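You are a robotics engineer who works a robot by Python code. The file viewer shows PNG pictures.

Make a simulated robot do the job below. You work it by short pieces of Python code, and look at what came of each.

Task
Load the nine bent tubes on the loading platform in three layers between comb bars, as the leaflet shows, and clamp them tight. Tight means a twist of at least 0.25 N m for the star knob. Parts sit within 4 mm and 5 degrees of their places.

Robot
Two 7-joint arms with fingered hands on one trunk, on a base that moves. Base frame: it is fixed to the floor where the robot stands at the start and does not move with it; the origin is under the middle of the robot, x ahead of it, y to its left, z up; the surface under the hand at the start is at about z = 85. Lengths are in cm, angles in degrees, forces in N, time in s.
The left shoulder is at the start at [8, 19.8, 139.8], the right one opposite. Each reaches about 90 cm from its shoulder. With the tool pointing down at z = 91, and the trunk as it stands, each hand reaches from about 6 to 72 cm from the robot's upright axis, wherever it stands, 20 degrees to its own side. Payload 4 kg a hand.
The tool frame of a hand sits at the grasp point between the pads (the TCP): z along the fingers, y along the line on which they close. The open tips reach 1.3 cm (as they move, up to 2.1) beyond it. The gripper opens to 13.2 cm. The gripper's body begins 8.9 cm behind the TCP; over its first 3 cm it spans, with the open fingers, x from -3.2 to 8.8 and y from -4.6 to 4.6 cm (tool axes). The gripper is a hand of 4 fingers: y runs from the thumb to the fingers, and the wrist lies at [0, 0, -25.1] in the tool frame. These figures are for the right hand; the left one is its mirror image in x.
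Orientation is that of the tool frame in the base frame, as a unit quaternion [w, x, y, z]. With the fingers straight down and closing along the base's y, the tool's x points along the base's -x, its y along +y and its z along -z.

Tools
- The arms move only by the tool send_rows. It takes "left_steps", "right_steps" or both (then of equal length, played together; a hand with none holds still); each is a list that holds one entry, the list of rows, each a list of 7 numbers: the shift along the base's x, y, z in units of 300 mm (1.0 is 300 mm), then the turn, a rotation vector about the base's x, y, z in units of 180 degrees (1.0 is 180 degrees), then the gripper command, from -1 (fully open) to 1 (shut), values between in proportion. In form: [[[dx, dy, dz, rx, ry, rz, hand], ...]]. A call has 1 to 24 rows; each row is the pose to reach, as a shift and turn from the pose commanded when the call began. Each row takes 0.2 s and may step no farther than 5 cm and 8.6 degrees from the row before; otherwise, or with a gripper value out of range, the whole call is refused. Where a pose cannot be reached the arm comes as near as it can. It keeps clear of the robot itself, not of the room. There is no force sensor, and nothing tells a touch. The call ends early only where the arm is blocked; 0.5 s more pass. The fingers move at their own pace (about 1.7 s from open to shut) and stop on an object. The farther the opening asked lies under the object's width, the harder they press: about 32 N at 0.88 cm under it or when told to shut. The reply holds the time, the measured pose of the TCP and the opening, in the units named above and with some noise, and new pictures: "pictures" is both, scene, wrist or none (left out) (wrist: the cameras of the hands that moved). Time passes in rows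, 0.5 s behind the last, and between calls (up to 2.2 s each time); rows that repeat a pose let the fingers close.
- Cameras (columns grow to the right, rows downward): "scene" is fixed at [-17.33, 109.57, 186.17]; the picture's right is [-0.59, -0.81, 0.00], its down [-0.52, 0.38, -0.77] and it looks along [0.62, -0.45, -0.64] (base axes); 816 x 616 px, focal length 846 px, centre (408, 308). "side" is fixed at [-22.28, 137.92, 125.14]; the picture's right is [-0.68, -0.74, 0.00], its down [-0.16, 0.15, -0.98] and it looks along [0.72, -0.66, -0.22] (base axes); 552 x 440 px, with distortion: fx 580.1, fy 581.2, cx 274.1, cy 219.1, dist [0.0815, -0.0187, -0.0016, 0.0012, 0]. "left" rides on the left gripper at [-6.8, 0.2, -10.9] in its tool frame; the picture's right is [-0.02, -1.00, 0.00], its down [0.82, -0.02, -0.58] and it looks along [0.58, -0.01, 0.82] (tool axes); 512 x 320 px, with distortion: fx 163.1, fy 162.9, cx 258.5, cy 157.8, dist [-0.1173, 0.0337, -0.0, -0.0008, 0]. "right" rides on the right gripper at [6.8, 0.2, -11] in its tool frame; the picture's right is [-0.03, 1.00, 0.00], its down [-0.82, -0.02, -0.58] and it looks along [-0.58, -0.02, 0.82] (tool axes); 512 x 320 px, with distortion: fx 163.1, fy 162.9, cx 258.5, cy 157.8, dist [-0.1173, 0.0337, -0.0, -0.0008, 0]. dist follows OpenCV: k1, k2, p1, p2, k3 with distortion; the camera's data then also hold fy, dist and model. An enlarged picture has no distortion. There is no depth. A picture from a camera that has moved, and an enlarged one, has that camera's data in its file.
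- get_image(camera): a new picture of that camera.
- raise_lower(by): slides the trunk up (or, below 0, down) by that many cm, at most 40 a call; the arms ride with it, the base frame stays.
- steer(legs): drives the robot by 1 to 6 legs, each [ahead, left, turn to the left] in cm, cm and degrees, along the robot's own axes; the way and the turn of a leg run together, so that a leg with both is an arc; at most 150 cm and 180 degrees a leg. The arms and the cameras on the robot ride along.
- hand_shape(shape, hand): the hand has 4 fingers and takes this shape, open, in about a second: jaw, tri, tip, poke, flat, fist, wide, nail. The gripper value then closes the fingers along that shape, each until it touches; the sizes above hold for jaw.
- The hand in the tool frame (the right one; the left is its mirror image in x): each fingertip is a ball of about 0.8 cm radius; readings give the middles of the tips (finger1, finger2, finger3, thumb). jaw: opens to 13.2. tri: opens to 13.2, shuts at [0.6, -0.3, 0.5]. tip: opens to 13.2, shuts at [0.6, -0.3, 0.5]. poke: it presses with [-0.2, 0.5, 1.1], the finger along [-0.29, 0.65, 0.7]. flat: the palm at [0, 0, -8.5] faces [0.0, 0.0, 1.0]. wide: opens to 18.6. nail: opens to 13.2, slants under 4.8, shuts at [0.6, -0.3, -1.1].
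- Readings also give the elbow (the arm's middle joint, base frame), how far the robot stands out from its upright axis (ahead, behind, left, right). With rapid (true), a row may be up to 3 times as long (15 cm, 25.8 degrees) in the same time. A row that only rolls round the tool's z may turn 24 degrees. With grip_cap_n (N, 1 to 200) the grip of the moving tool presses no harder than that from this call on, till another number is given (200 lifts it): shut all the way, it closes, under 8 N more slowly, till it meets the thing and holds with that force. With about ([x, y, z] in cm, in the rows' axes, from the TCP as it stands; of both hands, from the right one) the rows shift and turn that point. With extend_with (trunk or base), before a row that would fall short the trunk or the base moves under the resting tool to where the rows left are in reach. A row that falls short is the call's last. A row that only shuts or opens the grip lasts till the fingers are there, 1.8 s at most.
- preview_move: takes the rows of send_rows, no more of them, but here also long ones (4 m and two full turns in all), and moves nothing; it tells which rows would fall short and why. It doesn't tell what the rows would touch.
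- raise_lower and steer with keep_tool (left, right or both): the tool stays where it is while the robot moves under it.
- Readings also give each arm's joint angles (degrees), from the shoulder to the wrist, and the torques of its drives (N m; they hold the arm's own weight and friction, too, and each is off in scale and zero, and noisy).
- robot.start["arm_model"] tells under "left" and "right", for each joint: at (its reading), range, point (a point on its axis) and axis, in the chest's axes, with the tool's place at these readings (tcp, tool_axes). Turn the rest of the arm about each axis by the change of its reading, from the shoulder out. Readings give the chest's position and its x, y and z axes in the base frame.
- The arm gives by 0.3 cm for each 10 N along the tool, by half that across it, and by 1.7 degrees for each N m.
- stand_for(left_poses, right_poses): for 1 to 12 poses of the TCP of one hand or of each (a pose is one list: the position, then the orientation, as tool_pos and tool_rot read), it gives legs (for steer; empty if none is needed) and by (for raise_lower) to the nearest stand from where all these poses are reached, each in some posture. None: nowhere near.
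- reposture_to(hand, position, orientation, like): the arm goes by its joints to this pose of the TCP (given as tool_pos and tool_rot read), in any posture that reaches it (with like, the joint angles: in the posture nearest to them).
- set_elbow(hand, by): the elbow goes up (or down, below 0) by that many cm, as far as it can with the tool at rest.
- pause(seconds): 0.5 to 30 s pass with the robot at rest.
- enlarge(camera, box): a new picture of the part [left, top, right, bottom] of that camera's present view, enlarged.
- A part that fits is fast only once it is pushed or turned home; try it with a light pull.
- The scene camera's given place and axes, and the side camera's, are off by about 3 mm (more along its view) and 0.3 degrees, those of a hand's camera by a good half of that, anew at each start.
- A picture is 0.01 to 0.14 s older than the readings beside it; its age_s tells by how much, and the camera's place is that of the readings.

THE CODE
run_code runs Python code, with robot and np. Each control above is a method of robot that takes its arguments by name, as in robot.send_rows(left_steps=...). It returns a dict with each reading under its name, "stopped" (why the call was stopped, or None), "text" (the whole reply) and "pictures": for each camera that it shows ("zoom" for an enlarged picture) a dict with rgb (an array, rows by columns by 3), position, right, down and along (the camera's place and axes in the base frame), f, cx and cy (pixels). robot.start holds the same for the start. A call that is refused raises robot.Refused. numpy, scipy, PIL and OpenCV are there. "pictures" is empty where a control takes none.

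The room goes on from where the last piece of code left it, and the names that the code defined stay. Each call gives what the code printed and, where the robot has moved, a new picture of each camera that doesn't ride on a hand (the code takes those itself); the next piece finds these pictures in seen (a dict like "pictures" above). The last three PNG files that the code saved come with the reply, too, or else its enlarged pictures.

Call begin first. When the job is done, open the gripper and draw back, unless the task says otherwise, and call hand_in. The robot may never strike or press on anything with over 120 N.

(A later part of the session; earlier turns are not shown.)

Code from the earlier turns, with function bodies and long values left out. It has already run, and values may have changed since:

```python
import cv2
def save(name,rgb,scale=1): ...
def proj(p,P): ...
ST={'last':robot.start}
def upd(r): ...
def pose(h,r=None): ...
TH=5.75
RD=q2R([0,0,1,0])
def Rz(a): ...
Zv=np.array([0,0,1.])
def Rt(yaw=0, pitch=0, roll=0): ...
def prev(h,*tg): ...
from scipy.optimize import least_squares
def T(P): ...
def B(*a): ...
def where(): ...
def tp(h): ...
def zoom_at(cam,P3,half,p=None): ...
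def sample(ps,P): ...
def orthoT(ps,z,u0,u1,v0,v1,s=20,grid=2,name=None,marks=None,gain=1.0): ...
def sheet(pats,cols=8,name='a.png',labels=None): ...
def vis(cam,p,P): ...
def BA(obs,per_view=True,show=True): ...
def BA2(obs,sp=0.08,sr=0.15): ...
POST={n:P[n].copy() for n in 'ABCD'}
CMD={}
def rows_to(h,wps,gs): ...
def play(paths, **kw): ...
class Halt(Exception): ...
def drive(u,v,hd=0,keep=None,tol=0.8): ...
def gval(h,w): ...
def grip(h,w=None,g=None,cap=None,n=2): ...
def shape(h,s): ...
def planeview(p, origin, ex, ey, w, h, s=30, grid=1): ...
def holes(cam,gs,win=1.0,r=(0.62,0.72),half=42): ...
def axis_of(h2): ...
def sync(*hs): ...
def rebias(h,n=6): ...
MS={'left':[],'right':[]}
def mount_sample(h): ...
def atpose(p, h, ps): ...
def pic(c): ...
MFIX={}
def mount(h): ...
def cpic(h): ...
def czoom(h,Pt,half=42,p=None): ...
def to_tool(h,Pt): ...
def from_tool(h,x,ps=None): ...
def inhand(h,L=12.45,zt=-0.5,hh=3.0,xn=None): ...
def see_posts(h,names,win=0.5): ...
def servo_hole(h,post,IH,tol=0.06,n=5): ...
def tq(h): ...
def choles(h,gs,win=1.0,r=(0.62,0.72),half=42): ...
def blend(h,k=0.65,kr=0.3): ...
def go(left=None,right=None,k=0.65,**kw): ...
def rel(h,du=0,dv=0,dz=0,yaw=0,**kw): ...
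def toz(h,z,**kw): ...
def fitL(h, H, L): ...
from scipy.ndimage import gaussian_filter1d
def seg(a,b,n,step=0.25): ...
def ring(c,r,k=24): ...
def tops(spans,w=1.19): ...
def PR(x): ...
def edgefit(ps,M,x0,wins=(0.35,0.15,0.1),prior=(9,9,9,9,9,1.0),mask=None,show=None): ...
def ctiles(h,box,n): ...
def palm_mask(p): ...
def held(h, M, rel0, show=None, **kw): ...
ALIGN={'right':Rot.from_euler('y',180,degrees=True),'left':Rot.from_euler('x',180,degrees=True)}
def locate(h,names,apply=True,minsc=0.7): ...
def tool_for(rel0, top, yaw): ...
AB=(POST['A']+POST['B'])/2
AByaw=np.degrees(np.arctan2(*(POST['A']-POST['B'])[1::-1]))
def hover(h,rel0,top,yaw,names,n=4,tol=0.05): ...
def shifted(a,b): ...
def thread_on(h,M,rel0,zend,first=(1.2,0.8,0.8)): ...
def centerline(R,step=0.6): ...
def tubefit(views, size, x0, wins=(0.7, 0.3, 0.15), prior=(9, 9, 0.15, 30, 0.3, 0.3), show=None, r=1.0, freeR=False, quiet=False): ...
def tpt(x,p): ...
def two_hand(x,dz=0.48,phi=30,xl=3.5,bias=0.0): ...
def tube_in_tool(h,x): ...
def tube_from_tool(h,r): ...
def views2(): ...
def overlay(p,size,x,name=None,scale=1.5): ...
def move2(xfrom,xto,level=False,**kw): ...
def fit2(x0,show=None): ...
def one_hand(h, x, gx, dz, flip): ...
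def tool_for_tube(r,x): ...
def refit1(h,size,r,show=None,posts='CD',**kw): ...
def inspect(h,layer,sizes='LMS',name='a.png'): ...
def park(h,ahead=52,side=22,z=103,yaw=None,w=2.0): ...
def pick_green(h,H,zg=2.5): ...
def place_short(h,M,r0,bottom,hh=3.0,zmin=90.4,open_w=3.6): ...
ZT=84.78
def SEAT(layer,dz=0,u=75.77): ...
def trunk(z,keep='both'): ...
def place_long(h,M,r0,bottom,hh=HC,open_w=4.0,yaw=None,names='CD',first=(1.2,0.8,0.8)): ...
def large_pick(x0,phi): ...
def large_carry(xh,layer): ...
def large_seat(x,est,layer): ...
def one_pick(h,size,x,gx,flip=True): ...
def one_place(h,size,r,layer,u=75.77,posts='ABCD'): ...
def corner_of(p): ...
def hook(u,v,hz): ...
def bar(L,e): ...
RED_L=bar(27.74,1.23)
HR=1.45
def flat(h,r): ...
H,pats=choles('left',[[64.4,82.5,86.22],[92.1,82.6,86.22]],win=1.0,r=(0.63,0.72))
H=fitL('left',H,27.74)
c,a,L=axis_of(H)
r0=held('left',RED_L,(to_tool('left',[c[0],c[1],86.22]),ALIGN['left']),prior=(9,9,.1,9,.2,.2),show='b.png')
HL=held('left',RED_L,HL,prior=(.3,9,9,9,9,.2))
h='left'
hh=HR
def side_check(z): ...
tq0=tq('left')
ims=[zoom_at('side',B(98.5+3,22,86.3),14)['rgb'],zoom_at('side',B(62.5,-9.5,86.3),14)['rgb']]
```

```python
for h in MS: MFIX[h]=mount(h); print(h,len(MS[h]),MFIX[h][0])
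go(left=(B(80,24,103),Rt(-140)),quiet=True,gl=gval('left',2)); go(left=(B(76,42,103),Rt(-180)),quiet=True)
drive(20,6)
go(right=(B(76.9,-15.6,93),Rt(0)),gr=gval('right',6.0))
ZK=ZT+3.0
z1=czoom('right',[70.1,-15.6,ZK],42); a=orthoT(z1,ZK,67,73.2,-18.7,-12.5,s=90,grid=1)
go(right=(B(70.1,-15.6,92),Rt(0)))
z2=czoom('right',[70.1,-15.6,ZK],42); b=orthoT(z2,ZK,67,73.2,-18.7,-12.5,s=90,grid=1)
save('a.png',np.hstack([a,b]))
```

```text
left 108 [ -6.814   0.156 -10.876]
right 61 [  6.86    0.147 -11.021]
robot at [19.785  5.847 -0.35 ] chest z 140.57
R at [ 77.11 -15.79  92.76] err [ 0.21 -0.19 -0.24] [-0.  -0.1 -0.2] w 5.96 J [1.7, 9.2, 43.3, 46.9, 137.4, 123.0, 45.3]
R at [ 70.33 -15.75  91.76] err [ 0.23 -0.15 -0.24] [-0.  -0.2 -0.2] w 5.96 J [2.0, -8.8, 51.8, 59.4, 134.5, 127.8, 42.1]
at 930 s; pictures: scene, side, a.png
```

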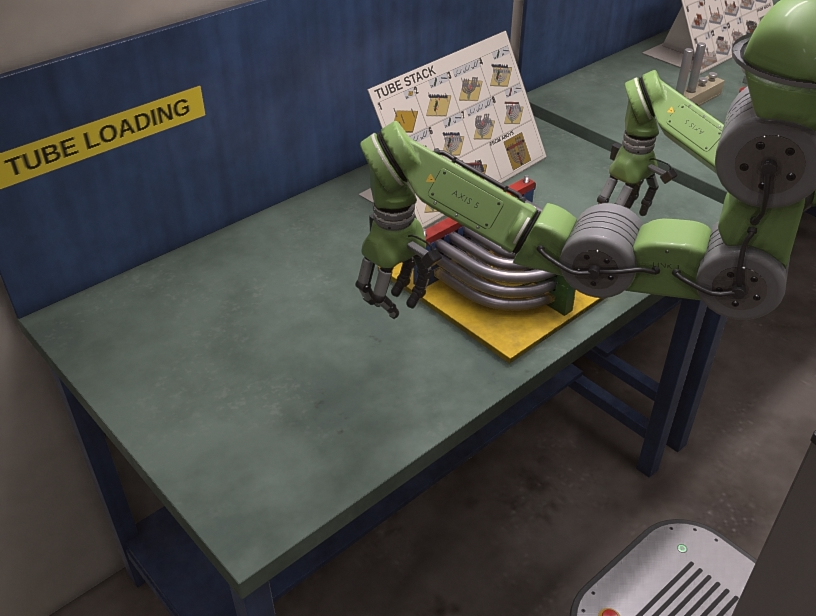

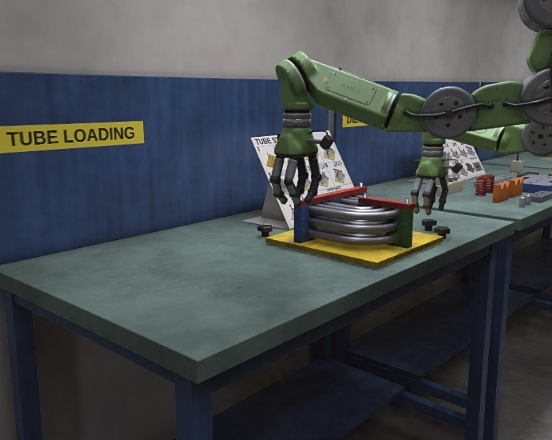

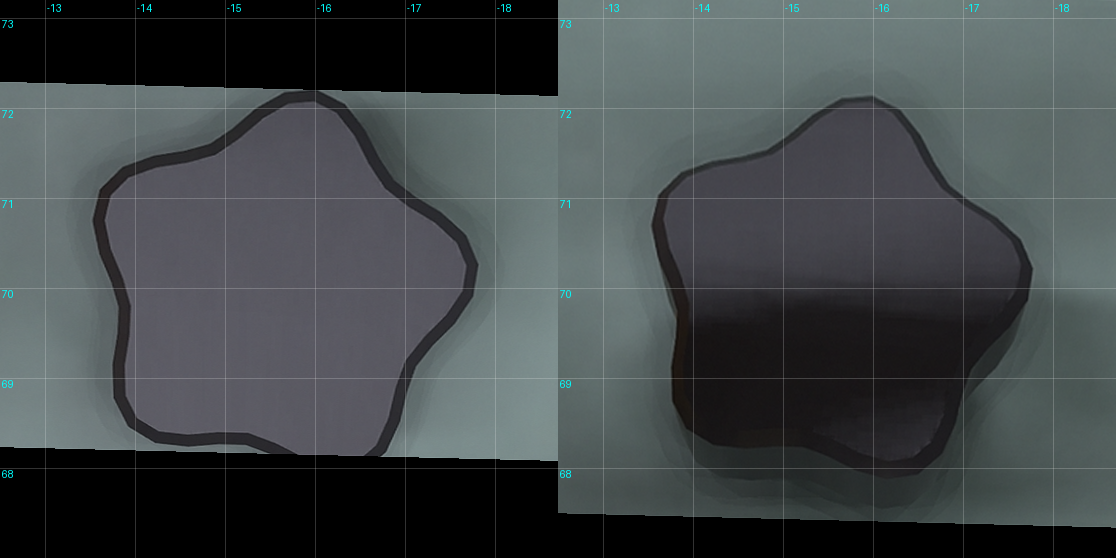

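```python
KR0,KA=1.975,0.225
def knobfit(p,x0,wins=(0.5,0.2,0.1),zprior=0.05,freeR=False,yaw_search=True,show=False):
    # x = u,v,ztop,yaw of a lobe
    o=T(p['position']); th=np.radians(np.arange(0,360,3.))
    def model(x,r0=KR0,a=KA):
        r=r0+a*np.cos(5*th); dr=-5*a*np.sin(5*th); t=th+np.radians(x[3])
        P=np.c_[r*np.cos(t),r*np.sin(t)]; Tn=np.c_[dr*np.cos(t)-r*np.sin(t),dr*np.sin(t)+r*np.cos(t)]
        N=np.c_[Tn[:,1],-Tn[:,0]]; N/=np.linalg.norm(N,axis=1)[:,None]
        return P+x[:2],N
    def observe(x,w):
        P,N=model(x); face=((o[:2]-P)*N).sum(1)>0; dz=np.where(face,-1.27,-0.13)
        d=np.arange(-w-.08,w+.081,0.0125); Q=np.zeros((len(P),len(d),3)); Q[...,:2]=P[:,None]+d[None,:,None]*N[:,None]; Q[...,2]=(x[2]+dz)[:,None]
        im=np.sqrt(sample(p,B(Q.reshape(-1,3)).reshape(Q.shape)).astype(float)); ok=(im.sum(-1)>0).all(1)
        g=gaussian_filter1d(im[...,1],1.6,axis=1,order=1)*np.exp(-.5*(d/w/1.3)**2); g[:,np.abs(d)>w]=0
        j=g.argmax(1); gm=g.max(1); return Q[np.arange(len(P)),j],dz,gm,ok&(gm>0.06)
    def solve(x):
        for w in wins:
            ob,dz,gm,ok=observe(x,w); ry=ob-o; wt=np.sqrt(np.minimum(gm,.3)/.3)[ok]
            def res(y):
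                q=o+ry[ok]*((y[2]+dz[ok]-o[2])/ry[ok,2])[:,None]; dd=q[:,:2]-y[:2]; t=np.arctan2(dd[:,1],dd[:,0])-np.radians(y[3])
                r0,a=(y[4],y[5]) if freeR else (KR0,KA)
                return np.r_[(np.linalg.norm(dd,axis=1)-r0-a*np.cos(5*t))*wt/0.02,(y[2]-x0[2])/zprior*2]
            s=least_squares(res,np.r_[x,KR0,KA] if freeR else x,loss='cauchy'); x=s.x[:4]
        return s.x,int((np.abs(s.fun[:-1])<1.5).sum()),ob[ok][np.abs(s.fun[:-1])<1.5]
    c=[solve(np.r_[x0[:3],y]) for y in ((0,18,36,54) if yaw_search else (x0[3],))]
    x,n,ob=max(c,key=lambda t:t[1]); x[3]%=72
    print('  knob',np.round(x,2),'inliers',n)
    if show:
        s=50; im=orthoT(p,x[2],x[0]-3.6,x[0]+3.6,x[1]-3.6,x[1]+3.6,s=s,grid=0,gain=1.5)
        Q=o+(ob-o)*((x[2]-o[2])/(ob[:,2]-o[2]))[:,None]
        for a in Q: cv2.circle(im,(int((x[1]+3.6-a[1])*s),int((x[0]+3.6-a[0])*s)),1,(255,255,0),-1)
        return x,im
    return x
x1,i1=knobfit(z1,[70.05,-15.58,ZK,0],zprior=0.001,freeR=True,show=True)
x2,i2=knobfit(z2,[70.05,-15.58,ZK,0],zprior=0.001,freeR=True,show=True)
xk=knobfit(z2,[70.05,-15.58,ZK,0],zprior=0.3)
save('a.png',np.hstack([i1,i2]))
```

```text
knob [ 69.99 -15.58  87.78  60.87   2.02   0.23] inliers 90
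  knob [ 70.   -15.57  87.78  60.75   2.     0.23] inliers 107
  knob [ 69.92 -15.56  87.97  60.82] inliers 105
at 930 s; pictures: a.png
```

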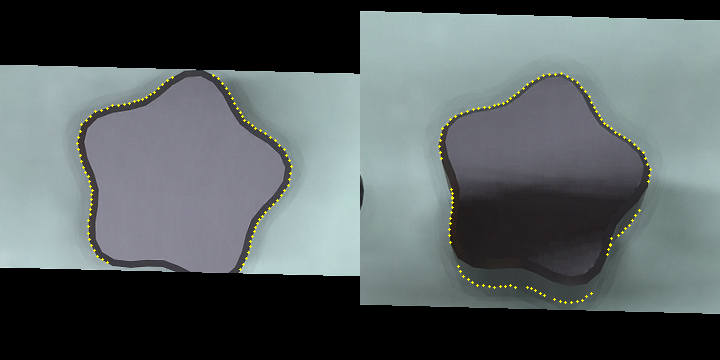

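```python
KR0,KA=2.0,0.23
def hyaw(h): return (Rz(-TH)*CMD[h][1]*RD.inv()).as_euler('ZYX',degrees=True)[0]
def knob_see(h,g,show=False,**kw): return knobfit(czoom(h,g[:3],55),g,show=show,**kw)
def knob_pick(h,g,yaw0,cap=15):
    go(**{h:(B(g[0],g[1],ZK+4),Rt(yaw0)),('gl' if h=='left' else 'gr'):gval(h,5.0)},quiet=True)
    x=knob_see(h,[g[0],g[1],ZK,0],wins=(0.8,0.4,0.2,0.1))
    yaw=yaw0+((x[3]-90-yaw0+18)%36-18)
    go(**{h:(B(x[0],x[1],ZK+1.8),Rt(yaw))},quiet=True,hold=2)
    x=knob_see(h,np.r_[x[:2],ZK,x[3]],zprior=0.1,yaw_search=False)
    go(**{h:(B(x[0],x[1],x[2]-0.25),Rt(yaw))},step=0.7,hold=2)
    x,i0=knob_see(h,x,True,zprior=0.1,yaw_search=False); print('  in tool before',np.round(to_tool(h,x[:3]),2))
    print(grip(h,g=1,cap=cap,n=3),ST['last'][h+'_fingertips'])
    rel(h,dz=5,step=1.0,quiet=True); print(ST['last'][h+'_fingertips'])
    x,i1=knob_see(h,x+[0,0,5,0],True,zprior=0.15,yaw_search=False); t=to_tool(h,x[:3]); print('  in tool after',np.round(t,2),'lobe rel',round((x[3]-hyaw(h))%72,1))
    save('a.png',np.hstack([i0,i1])); return t,(x[3]-hyaw(h))%72
KT,KY=knob_pick('right',[70.0,-15.57],0)
save('b.png',zoom_at('side',CMD['right'][0],25)['rgb'],1.5); save('c.png',pic('right')['rgb'],2)
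```

```text
knob [ 70.09 -15.64  87.81  60.75] inliers 114
  knob [ 70.14 -15.62  87.85  60.64] inliers 103
R at [ 70.16 -15.68  87.71] err [ 0.02 -0.06  0.11] [0.1 0.5 0. ] w 5.05 J [1.9, -6.6, 45.6, 57.5, 139.5, 119.4, 40.2]
  knob [ 70.11 -15.62  87.84  60.7 ] inliers 100
  in tool before [ 0.04  0.05 -0.17]
[1.77] [[1.87, 1.07, 0.24], [-1.72, 1.2, 0.2], [-1.84, -1.24, 0.3], [1.93, -1.23, 0.27]]
[[1.79, 1.21, 0.39], [-1.85, 1.17, 0.3], [-1.83, -1.09, 0.28], [1.83, -1.1, 0.36]]
  knob [ 70.19 -15.3   93.04  60.59] inliers 71
  in tool after [-0.03  0.41 -0.31] lobe rel 53.8
at 938 s; pictures: scene, side, a.png, b.png, c.png
```

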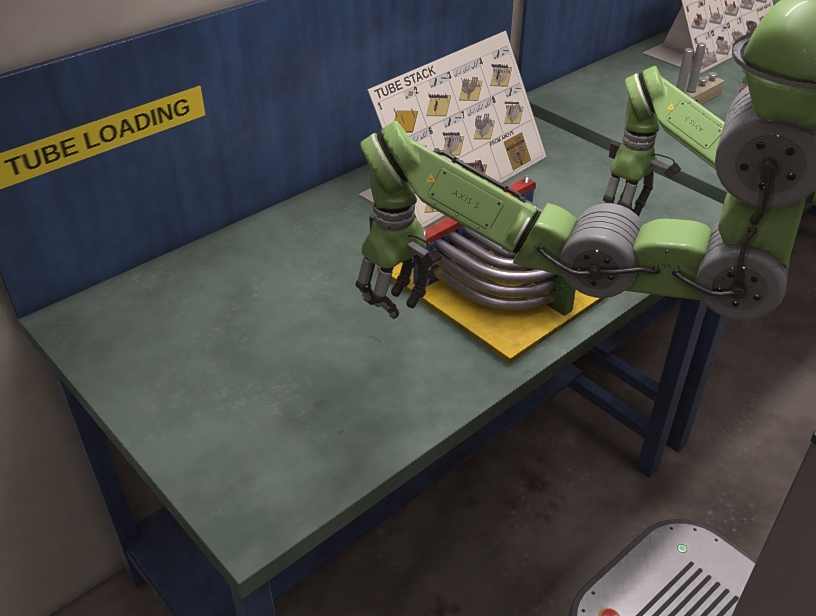

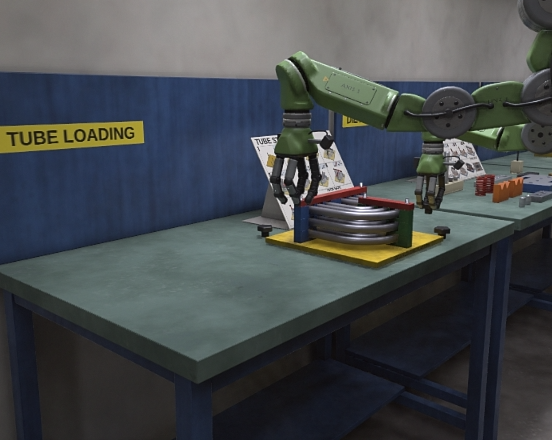

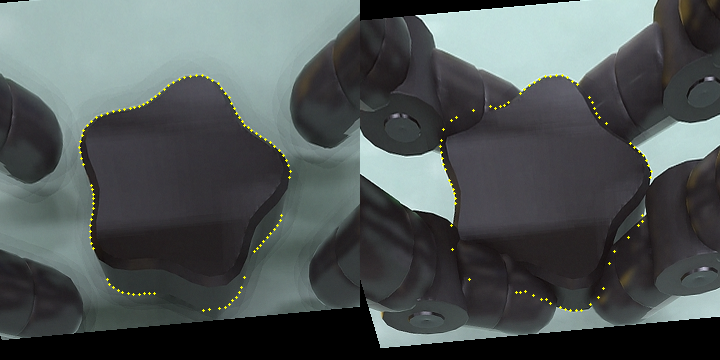

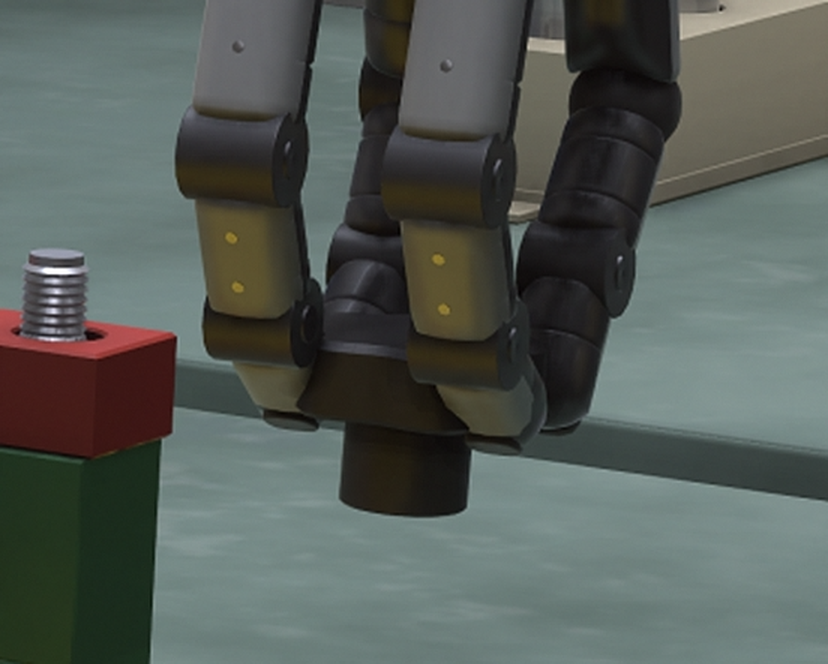

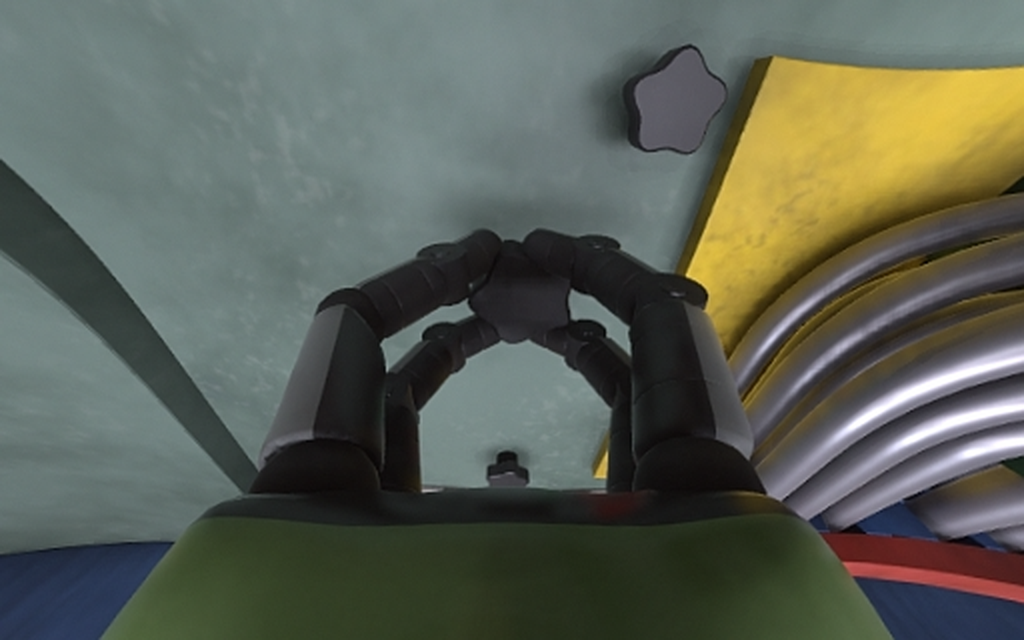

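```python
def side_x(P3,r,dzs,win=0.45):
    # horizontal offset (cm, along the side camera's right) of an upright cylinder of radius r from P3
    p=zoom_at('side',B(P3),22); o=np.array(p['position']); d=B(P3)-o; ex=np.cross(d,Zv); ex/=np.linalg.norm(ex)
    xs=np.arange(-r-win-.3,r+win+.3,0.01); out=[]
    for dz in dzs:
        Q=B(P3)+xs[None,:,None]*ex+(dz+np.linspace(-.1,.1,7))[:,None,None]*Zv
        im=np.sqrt(sample(p,Q).astype(float)).mean(0); g=np.linalg.norm(gaussian_filter1d(im,3,axis=0,order=1),axis=-1)
        cs=np.arange(-win,win,0.005); best=max(((np.sqrt(np.interp(cs-rr,xs,g)*np.interp(cs+rr,xs,g)).max(),rr) for rr in np.arange(r-.08,r+.081,.01)))
        sc=np.sqrt(np.interp(cs-best[1],xs,g)*np.interp(cs+best[1],xs,g)); out.append((cs[sc.argmax()],best[1]))
    return np.array(out),T(ex),planeview(p,B(P3),ex,Zv,(-3,3),(-1.5,4),s=40,grid=1)
def hub_cal(h,KT,yaws):
    A=[];b=[];ims=[];tl=[]
    for y in yaws:
        go(**{h:(None,Rt(y))},k=0,quiet=True,ang=8,hold=2)
        P=from_tool(h,KT+[0,0,3.0]); m,ex,im=side_x(P,1.07,(0.45,0.95)); ims.append(im)
        ax,ay=[T(CMD[h][1].apply(e))@ex for e in ([1,0,0],[0,1,0])]
        A.append([ax,ay,1]); b.append(m[:,0]); print('  yaw',y,np.round(m,3).tolist())
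    s,res,_,_=np.linalg.lstsq(np.array(A),np.array(b),rcond=None); print('  tool dx,dy,bias at two heights',np.round(s.T,3),'res',np.round(np.sqrt(res/len(A)),3))
    sheet(ims,6,'a.png'); return s.mean(1)
go(right=(B(68,-10,103),Rt(6.8)),quiet=True)
s=hub_cal('right',KT,[-60,0,60,120,180])
```

```text
yaw -60 [[0.08, 1.08], [0.07, 1.08]]
  yaw 0 [[0.01, 1.08], [0.02, 1.08]]
  yaw 60 [[0.08, 1.09], [0.09, 1.09]]
  yaw 120 [[0.08, 1.08], [0.08, 1.09]]
  yaw 180 [[0.15, 1.08], [0.265, 1.15]]
  tool dx,dy,bias at two heights [[-0.055  0.013  0.088]
 [-0.102  0.022  0.12 ]] res [0.021 0.042]
at 953 s; pictures: scene, side, a.png
```

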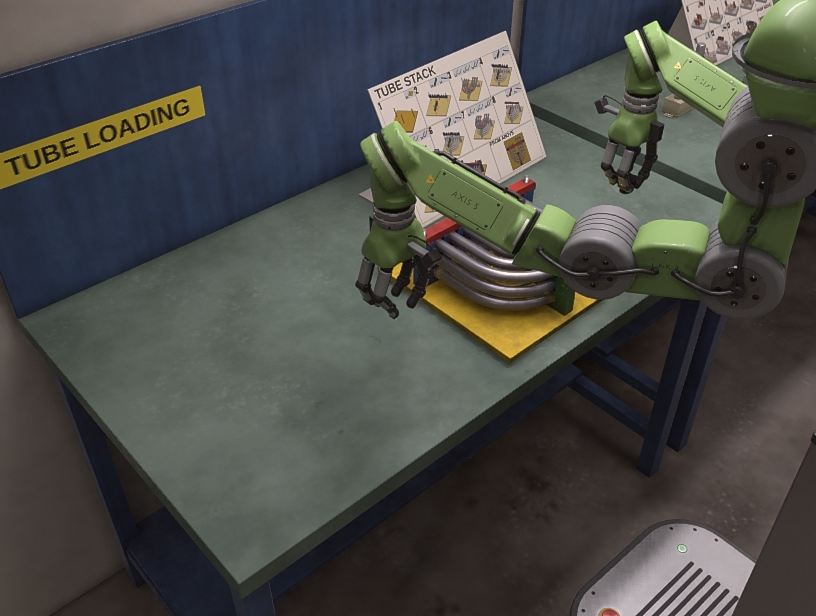

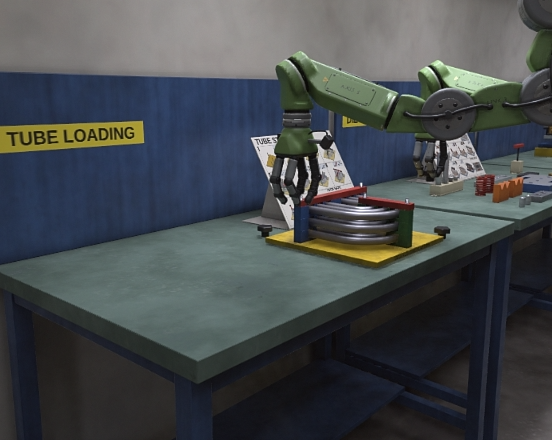

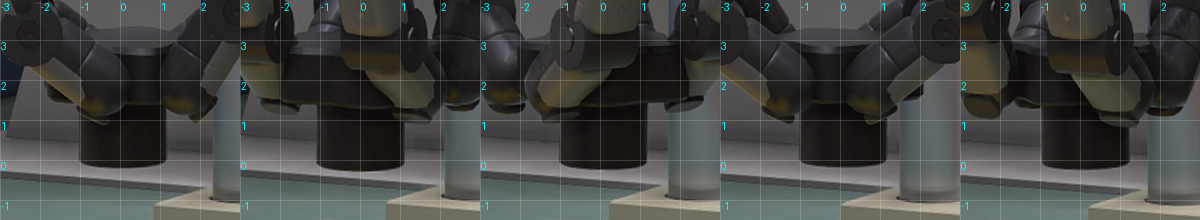

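```python
import inspect
print(where())
print(tp('right'),hyaw('right'),tp('left'),hyaw('left'))
print(KT,KY,POST)
print(ST['last'].keys())
print(ST['last']['text'])
```

```text
[19.834  5.832 -0.35 ]
[ 68.08  -10.011 102.92 ] 180.0 [ 70.321  44.991 102.99 ] 179.86664618841735
[-0.034  0.414 -0.312] 53.827588246224444 {'A': array([85.237, 25.31 , 98.926]), 'B': array([85.271, -2.426, 98.921]), 'C': array([74.854, 11.429, 98.937]), 'D': array([62.401, 11.407, 98.953])}
dict_keys(['stopped', 'text', 'time_s', 'left_tool_pos', 'left_tool_rot', 'left_gripper_width', 'left_shape', 'left_fingertips', 'left_joint angles', 'left_joint torques', 'left_elbow', 'right_tool_pos', 'right_tool_rot', 'right_gripper_width', 'right_shape', 'right_fingertips', 'right_joint angles', 'right_joint torques', 'right_elbow', "right joints allow a turn about the tool's z of", 'trunk travel left (down, up)', 'robot x, y, heading', 'stands out', 'chest position', 'chest axes', 'pictures'])
time_s: 953.5
left_tool_pos: [65.46, 51.81, 102.99]
left_tool_rot: [-0.001, 0.999, 0.049, 0.001]
left_gripper_width: 2.06
left_shape: jaw
left_fingertips: [[-1.8, 1.87, 0.51], [1.89, 1.76, 0.51], [1.77, -1.84, 0.58], [-1.9, -1.86, 0.52]]
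left_joint angles: [25.6, -2.6, 70.6, 42.8, 56.4, -143.1, -58.8]
left_joint torques: [0.11, 16.45, 13.73, 4.44, 0.16, -0.19, -0.03]
left_elbow: [39.71, 36.55, 120.65]
right_tool_pos: [68.74, -3.14, 102.92]
right_tool_rot: [0.002, 0.999, 0.05, -0.003]
right_gripper_width: 1.24
right_shape: jaw
right_fingertips: [[1.87, 1.13, 0.39], [-1.78, 1.02, 0.43], [-1.81, -1.14, 0.41], [1.98, -0.95, 0.41]]
right_joint angles: [-6.2, -25.7, 96.5, 35.0, 129.8, 134.6, -134.3]
right_joint torques: [1.24, 11.08, 11.84, 6.9, -0.2, 0.04, 0.17]
right_elbow: [38.57, -9.45, 123.52]
right joints allow a turn about the tool's z of: [330.0, -30.0]
trunk travel left (down, up): [-82.0, 2.0]
robot x, y, heading: [19.15, 7.79, 5.4]
stands out: [57.5, 27.5, 45.7, 27.5]
chest position: [19.66, 7.87, 140.5]
chest axes: [[0.9959, 0.0903, -0.0022], [-0.0903, 0.9959, -0.0006], [0.0021, 0.0008, 1.0]]
at 953 s; pictures: none, as the robot has not moved
```

```python
p=cpic('right'); save('a.png',p['rgb'],2)
P=tp('right')
z=zoom_at('side',B(P+np.array([0,0,-0.5])),40); save('b.png',z['rgb'])
z=zoom_at('scene',B(P+np.array([0,0,-0.5])),50); save('c.png',z['rgb'])
print(ST['last']['right_gripper_width'])
```

```text
1.24
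at 953 s; pictures: a.png, b.png, c.png
```

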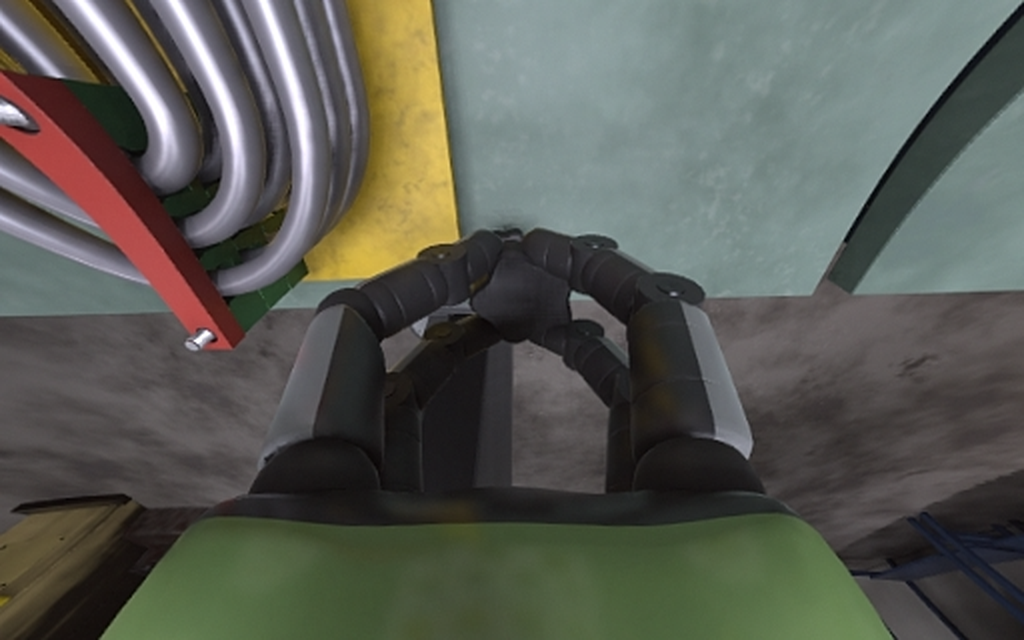

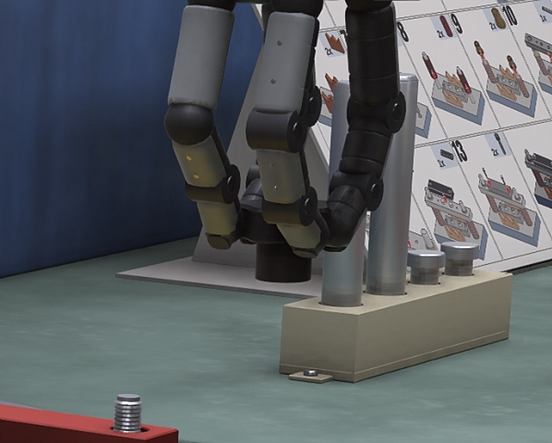

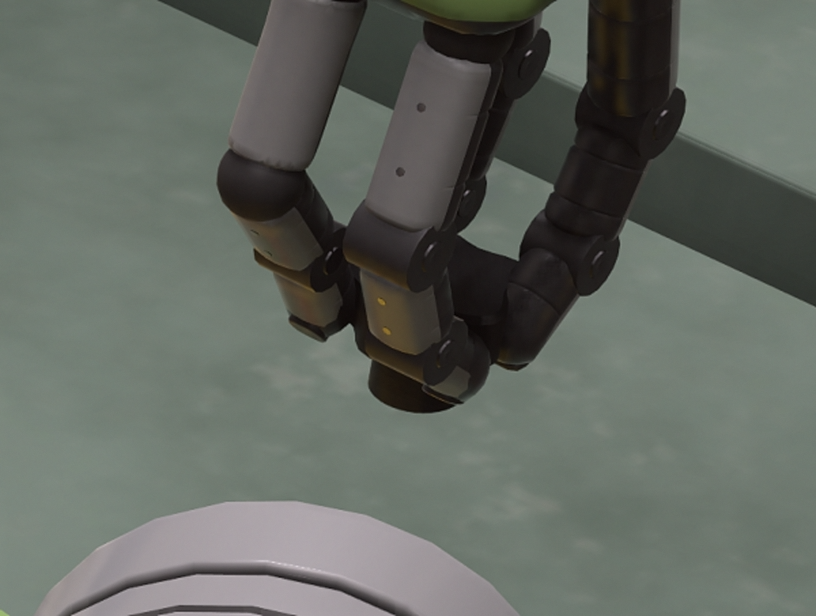

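```python
Pk=from_tool('right',np.array(KT))
print(Pk)
z=czoom('right',Pk,half=45); 
im=z['rgb'].astype(float); im=(255*(im/255)**0.55).clip(0,255).astype(np.uint8)
import cv2
im=np.ascontiguousarray(im)
for t in ST['last']['right_fingertips']:
    q=proj(z,B(from_tool('right',np.array(t)))); cv2.circle(im,(int(q[0]),int(q[1])),4,(255,0,0),-1)
q=proj(z,B(Pk)); cv2.circle(im,(int(q[0]),int(q[1])),4,(0,255,0),-1)
save('a.png',im)
z=zoom_at('side',B(tp('right')+np.array([0,0,-0.5])),22)
im=z['rgb'].astype(float); im=np.ascontiguousarray((255*(im/255)**0.55).clip(0,255).astype(np.uint8))
for t in ST['last']['right_fingertips']:
    q=proj(z,B(from_tool('right',np.array(t)))); cv2.circle(im,(int(q[0]),int(q[1])),3,(255,0,0),-1)
q=proj(z,B(Pk)); cv2.circle(im,(int(q[0]),int(q[1])),3,(0,255,0),-1)
save('b.png',im,1.5)
```

```text
[ 67.947 -10.414 103.176]
Traceback (most recent call last):
  File "code95", line 9, in <module>
    q=proj(z,B(from_tool('right',np.array(t)))); cv2.circle(im,(int(q[0]),int(q[1])),4,(255,0,0),-1)
                                                                ~~~^^^^^^
TypeError: only length-1 arrays can be converted to Python scalars
at 953 s; pictures: 1947_zoom.png
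```

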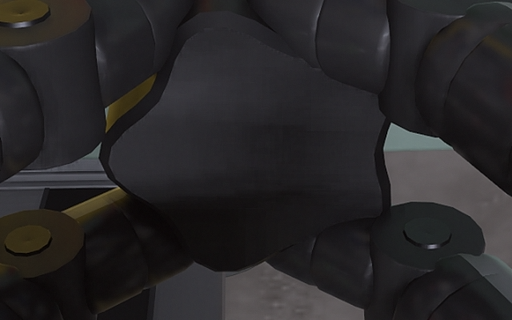

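```python
def pj(p,Pt): return np.asarray(proj(p,B(np.asarray(Pt,float)))).reshape(-1)[:2]
def gam(rgb,g=0.55): return np.ascontiguousarray((255*(rgb.astype(float)/255)**g).clip(0,255).astype(np.uint8))
def mark(im,p,Pt,col,r=3):
    q=pj(p,Pt); cv2.circle(im,(int(round(q[0])),int(round(q[1]))),r,col,-1)
z=czoom('right',Pk,half=55); im=gam(z['rgb'],0.7)
for t in ST['last']['right_fingertips']: mark(im,z,from_tool('right',np.array(t)),(255,0,0))
mark(im,z,Pk,(0,255,0)); save('a.png',im,1.6)
z=zoom_at('side',B(tp('right')+np.array([0,0,-0.5])),25); im=gam(z['rgb'],0.7)
for t in ST['last']['right_fingertips']: mark(im,z,from_tool('right',np.array(t)),(255,0,0))
mark(im,z,Pk,(0,255,0)); mark(im,z,Pk-[0,0,3.0],(0,255,0)); save('b.png',im,1.5)
```

```text
at 953 s; pictures: a.png, b.png
```

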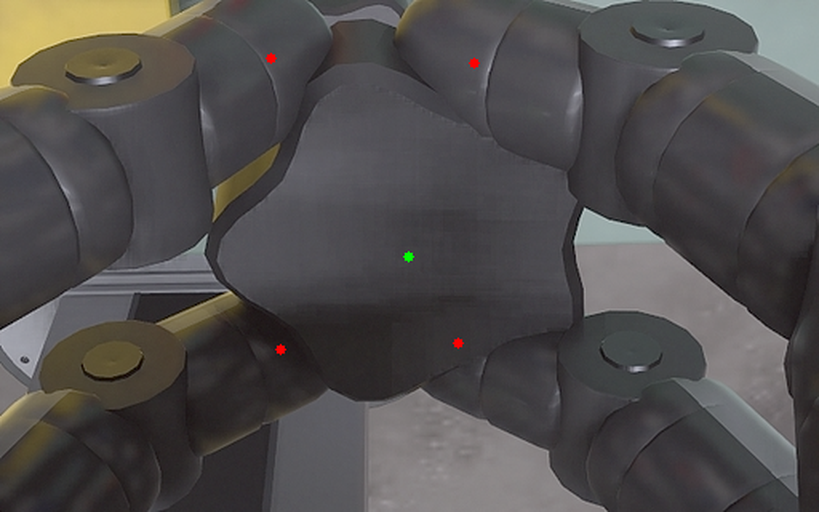

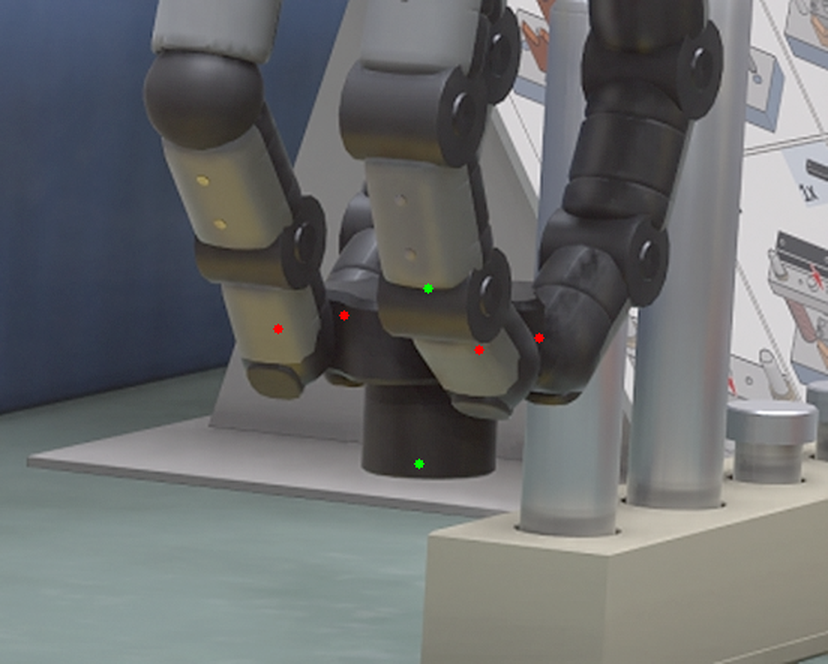

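```python
HUB=np.array([-0.09,0.425])
def hubpose(stud,yaw,z,hub=None):
    hub=HUB if hub is None else hub
    R=Rt(yaw); p=B(np.array([stud[0],stud[1],z],float))-R@np.array([hub[0],hub[1],0.0])
    return (p,R)
print(CMD['right'])
print(prev('right',hubpose(POST['C'],180,105),hubpose(POST['C'],180,100)))
toz('right',105.0)
go(right=hubpose(POST['C'],180,105.0))
go(right=hubpose(POST['C'],180,103.2))
print(tp('right'),hyaw('right'),ST['last']['right_joint angles'],ST['last']["right joints allow a turn about the tool's z of"])
print(see_posts('right','ABD'))
p=cpic('right'); save('a.png',p['rgb'],2)
z=zoom_at('side',B(POST['C']+np.array([0,0,1.5])),30); save('b.png',gam(z['rgb'],0.8),1.3)
```

```text
(array([ 68.64 ,  -3.139, 102.864]), Rotation.from_matrix(array([[ 0.995,  0.1  , -0.   ],
                            [ 0.1  , -0.995,  0.   ],
                            [ 0.   , -0.   , -1.   ]])))
Traceback (most recent call last):
  File "code97", line 8, in <module>
    print(prev('right',hubpose(POST['C'],180,105),hubpose(POST['C'],180,100)))
                       ~~~~~~~^^^^^^^^^^^^^^^^^^^
  File "code97", line 5, in hubpose
    R=Rt(yaw); p=B(np.array([stud[0],stud[1],z],float))-R@np.array([hub[0],hub[1],0.0])
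                                                        ~^~~~~~~~~~~~~~~~~~~~~~~~~~~~~~
ValueError: matmul: Input operand 0 does not have enough dimensions (has 0, gufunc core with signature (n?,k),(k,m?)->(n?,m?) requires 1)
at 953 s; pictures: none, as the robot has not moved
```

```python
def hubpose(stud,yaw,z,hub=None):
    hub=HUB if hub is None else hub
    R=Rt(yaw); p=B(np.array([stud[0],stud[1],z],float))-R.apply(np.array([hub[0],hub[1],0.0]))
    return (p,R)
print(prev('right',hubpose(POST['C'],180,105),hubpose(POST['C'],180,100)))
toz('right',105.0)
go(right=hubpose(POST['C'],180,105.0))
go(right=hubpose(POST['C'],180,103.2))
print(tp('right'),hyaw('right'),ST['last']['right_joint angles'],ST['last']["right joints allow a turn about the tool's z of"])
print(see_posts('right','ABD'))
p=cpic('right'); save('a.png',p['rgb'],2)
z=zoom_at('side',B(POST['C']+np.array([0,0,1.5])),30); save('b.png',gam(z['rgb'],0.8),1.3)
```

```text
every row is in reach
right fingertips at the last pose, as now bent (base frame): [[75.2, 18.4, 99.6], [71.6, 18.1, 99.6], [71.4, 20.3, 99.6], [75.1, 20.5, 99.6]]
{'stopped': None, 'text': 'every row is in reach\nright fingertips at the last pose, as now bent (base frame): [[75.2, 18.4, 99.6], [71.6, 18.1, 99.6], [71.4, 20.3, 99.6], [75.1, 20.5, 99.6]]', 'every row is in reach': '', 'right fingertips at the last pose, as now bent (base frame)': [[75.2, 18.4, 99.6], [71.6, 18.1, 99.6], [71.4, 20.3, 99.6], [75.1, 20.5, 99.6]], 'pictures': {}}
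R at [ 67.95  -9.97 105.17] err [-0.03  0.03  0.17] [-0.2  0.4 -0. ] w 1.27 J [-6.3, -24.4, 96.5, 37.5, 124.7, 141.6, -139.3]
R at [ 75.01  11.88 105.01] err [0.06 0.03 0.01] [ 0.1  0.1 -0.2] w 1.22 J [-29.3, 20.6, 59.3, 26.0, 130.4, 134.1, -110.8]
R at [ 75.12  11.91 103.4 ] err [0.18 0.06 0.2 ] [ 0.1 -0.  -0.2] w 1.17 J [-29.3, 20.0, 56.9, 27.6, 132.2, 131.5, -109.1]
[ 75.122  11.914 103.4  ] 179.92736289293254 [-29.3, 20.0, 56.9, 27.6, 132.2, 131.5, -109.1] [300.0, -70.0]
  post A [85.14 25.21 98.93] d [-0.1 -0.1] r 0.391 sc 0.89
  post B [85.16 -2.41 98.92] d [-0.11  0.02] r 0.380 sc 0.44
  post D [62.43 11.42 98.95] d [0.03 0.02] r 0.401 sc 1.63
({'A': array([85.14 , 25.213, 98.926]), 'B': array([85.162, -2.408, 98.921]), 'D': array([62.432, 11.425, 98.953])}, [array([[[  0,   0,   0],
        [  0,   0,   0],
        [  0,   0,   0],
        ...,
        [  0,   0,   0],
        [  0,   0,   0],
        [  0,   0,   0]],

       [[  0,   0,   0],
        [  0,   0,   0],
        [  0,   0,   0],
        ...,
        [  0,   0,   0],
        [  0,   0,   0],
        [  0,   0,   0]],

       [[  0,   0,   0],
        [  0,   0,   0],
        [  0,   0,   0],
        ...,
        [  0,   0,   0],
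        [  0,   0,   0],
        [  0,   0,   0]],

       ...,

       [[ 91, 105, 102],
        [ 90, 105, 101],
        [ 90, 106, 102],
        ...,
        [154,  65,  64],
        [154,  65,  64],
        [154,  64,  65]],

       [[ 91, 105, 102],
        [ 90, 105, 101],
        [ 90, 105, 101],
        ...,
        [155,  65,  65],
        [154,  65,  65],
        [153,  64,  64]],

       [[ 90, 105, 102],
        [ 90, 106, 102],
        [ 90, 106, 102],
        ...,
        [155,  65,  66],
        [155,  65,  66],
        [154,  65,  65]]], shape=(200, 200, 3), dtype=uint8), array([[[  0,   0,   0],
        [  0,   0,   0],
        [  0,   0,   0],
        ...,
        [  0,   0,   0],
        [  0,   0,   0],
        [  0,   0,   0]],

       [[  0,   0,   0],
        [  0,   0,   0],
        [  0,   0,   0],
        ...,
        [  0,   0,   0],
        [  0,   0,   0],
        [  0,   0,   0]],

       [[  0,   0,   0],
        [  0,   0,   0],
        [  0,   0,   0],
        ...,
        [  0,   0,   0],
        [  0,   0,   0],
        [  0,   0,   0]],

       ...,

       [[180,  89,  89],
        [179,  88,  90],
        [178,  88,  90],
        ...,
        [124, 143, 141],
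        [124, 143, 141],
        [125, 143, 140]],

       [[180,  88,  90],
        [179,  88,  90],
        [178,  88,  90],
        ...,
        [124, 143, 141],
        [124, 143, 141],
        [124, 143, 140]],

       [[179,  87,  89],
        [178,  87,  89],
        [178,  87,  89],
        ...,
        [125, 144, 141],
        [125, 144, 141],
        [125, 143, 141]]], shape=(200, 200, 3), dtype=uint8), array([[[50, 48, 49],
        [50, 48, 49],
        [50, 48, 49],
        ...,
        [26, 10, 12],
        [24, 18, 20],
        [28, 26, 27]],

       [[50, 47, 49],
        [50, 48, 49],
        [49, 47, 49],
        ...,
        [25, 10, 11],
        [24, 18, 19],
        [28, 26, 27]],

       [[50, 47, 49],
        [49, 47, 49],
        [49, 46, 49],
        ...,
        [25, 10, 10],
        [23, 18, 19],
        [28, 26, 27]],

       ...,

       [[45, 43, 46],
        [45, 43, 46],
        [44, 43, 46],
        ...,
        [23, 21, 23],
        [23, 21, 23],
        [23, 21, 23]],

       [[45, 43, 45],
        [45, 43, 46],
        [44, 43, 45],
        ...,
        [23, 20, 23],
        [23, 21, 23],
        [23, 21, 23]],

       [[45, 43, 45],
        [45, 43, 45],
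        [45, 43, 45],
        ...,
        [23, 20, 23],
        [23, 20, 23],
        [23, 21, 23]]], shape=(200, 200, 3), dtype=uint8)])
at 958 s; pictures: scene, side, a.png, b.png
```

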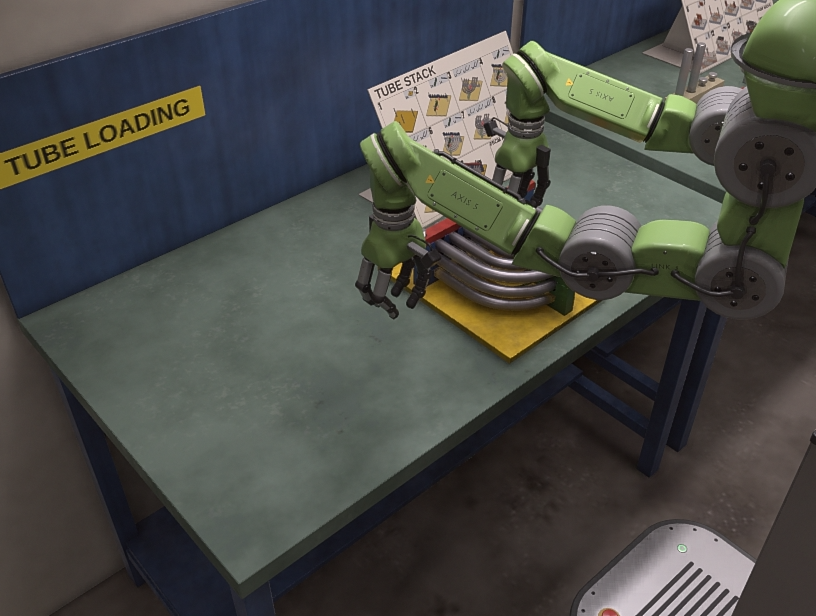

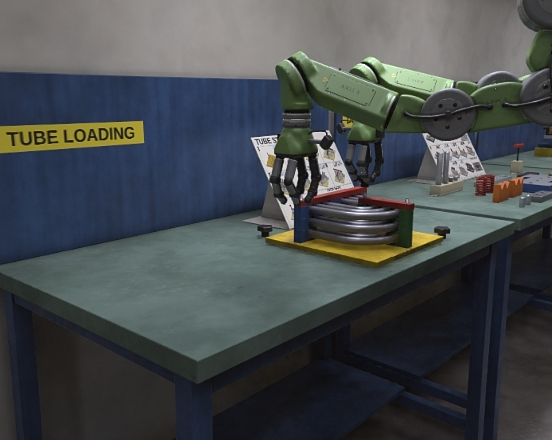

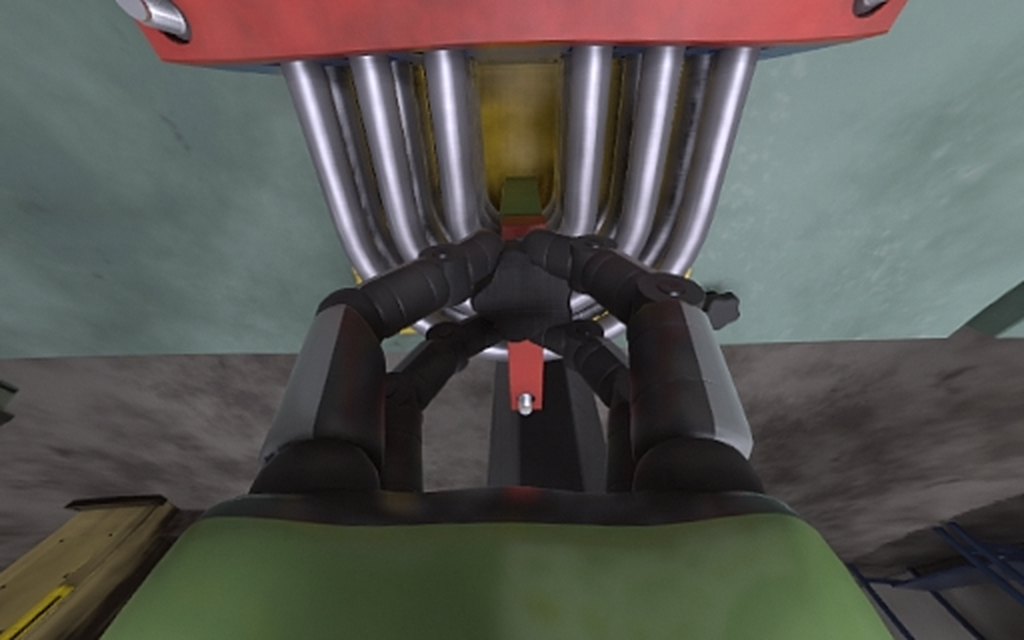

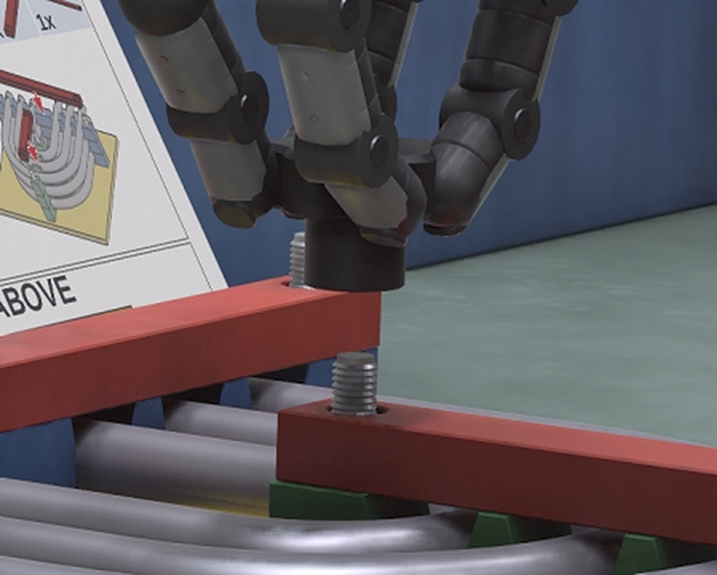

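```python
from scipy.ndimage import map_coordinates, gaussian_filter
def sidez(stud,z0,z1,half=26,dz=1.5):
    zc=zoom_at('side',B(np.array([stud[0],stud[1],stud[2]+dz])),half)
    im=gaussian_filter(zc['rgb'].astype(float),(1,1,0)); g=im.max(2)
    cam=T(np.array(zc['position'])); d=cam[:2]-np.array(stud[:2]); a0=np.arctan2(d[1],d[0])
    A=a0+np.radians(np.linspace(-55,55,23))
    zs=np.arange(z0,z1,0.01); val=[]
    for zz in zs:
        P=np.c_[stud[0]+1.08*np.cos(A),stud[1]+1.08*np.sin(A),np.full(len(A),zz)]
        q=np.array([pj(zc,x) for x in P[[0,11,22]]])
        # quadratic through 3 points
        c=np.polyfit(q[:,0],q[:,1],2); xs=np.linspace(q[0,0],q[2,0],23); ys=np.polyval(c,xs)
        val.append(map_coordinates(g,[ys,xs],order=1))
    val=np.array(val); lv=np.log(val+8)
    k=5; gr=np.median(lv[:-2*k]-lv[2*k:],axis=1)
    i=np.argmax(gr); return zs[i+k],gr[i],zc
def meanread(h,n=4):
    P=[];Q=[]
    for i in range(n):
        upd(robot.pause(seconds=0.5)); P.append(tp(h)); Q.append(ST['last'][h+'_joint torques'])
    return np.mean(P,0),np.mean(Q,0)
np.set_printoptions(precision=3,suppress=True)
print(sidez(POST['C'],99.5,101.5)[:2])
go(right=hubpose(POST['C'],216,102.3),k=0.5)
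P,Q=meanread('right'); print(P,T(hubpose(POST['C'],216,102.3)[0]),Q)
print(sidez(POST['C'],99.0,100.5)[:2])
_=see_posts('right','ABD')
o=side_x(B(POST['C']),0.5,[-0.4,-0.6,-0.8]) if False else None
z=sidez(POST['C'],99.0,100.5)[2]; save('b.png',gam(z['rgb'],0.8),1.5)
print(inspect.getdoc(side_x))
import dis
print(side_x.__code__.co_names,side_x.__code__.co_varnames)
```

```text
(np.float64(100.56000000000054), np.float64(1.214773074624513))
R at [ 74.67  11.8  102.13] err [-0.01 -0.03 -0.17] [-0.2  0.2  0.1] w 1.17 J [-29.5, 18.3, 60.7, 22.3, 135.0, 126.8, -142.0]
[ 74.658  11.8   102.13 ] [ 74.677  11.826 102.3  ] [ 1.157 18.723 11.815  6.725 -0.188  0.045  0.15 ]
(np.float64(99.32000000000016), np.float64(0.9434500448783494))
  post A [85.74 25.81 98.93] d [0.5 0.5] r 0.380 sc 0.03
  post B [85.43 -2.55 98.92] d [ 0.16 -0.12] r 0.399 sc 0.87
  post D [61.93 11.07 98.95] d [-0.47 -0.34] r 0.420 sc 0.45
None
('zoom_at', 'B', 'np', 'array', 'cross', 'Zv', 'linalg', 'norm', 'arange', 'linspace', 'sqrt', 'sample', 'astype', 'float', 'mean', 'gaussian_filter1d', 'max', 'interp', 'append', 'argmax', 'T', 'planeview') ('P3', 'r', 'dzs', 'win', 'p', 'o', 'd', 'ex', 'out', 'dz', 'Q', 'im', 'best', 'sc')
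at 962 s; pictures: scene, side, b.png
```

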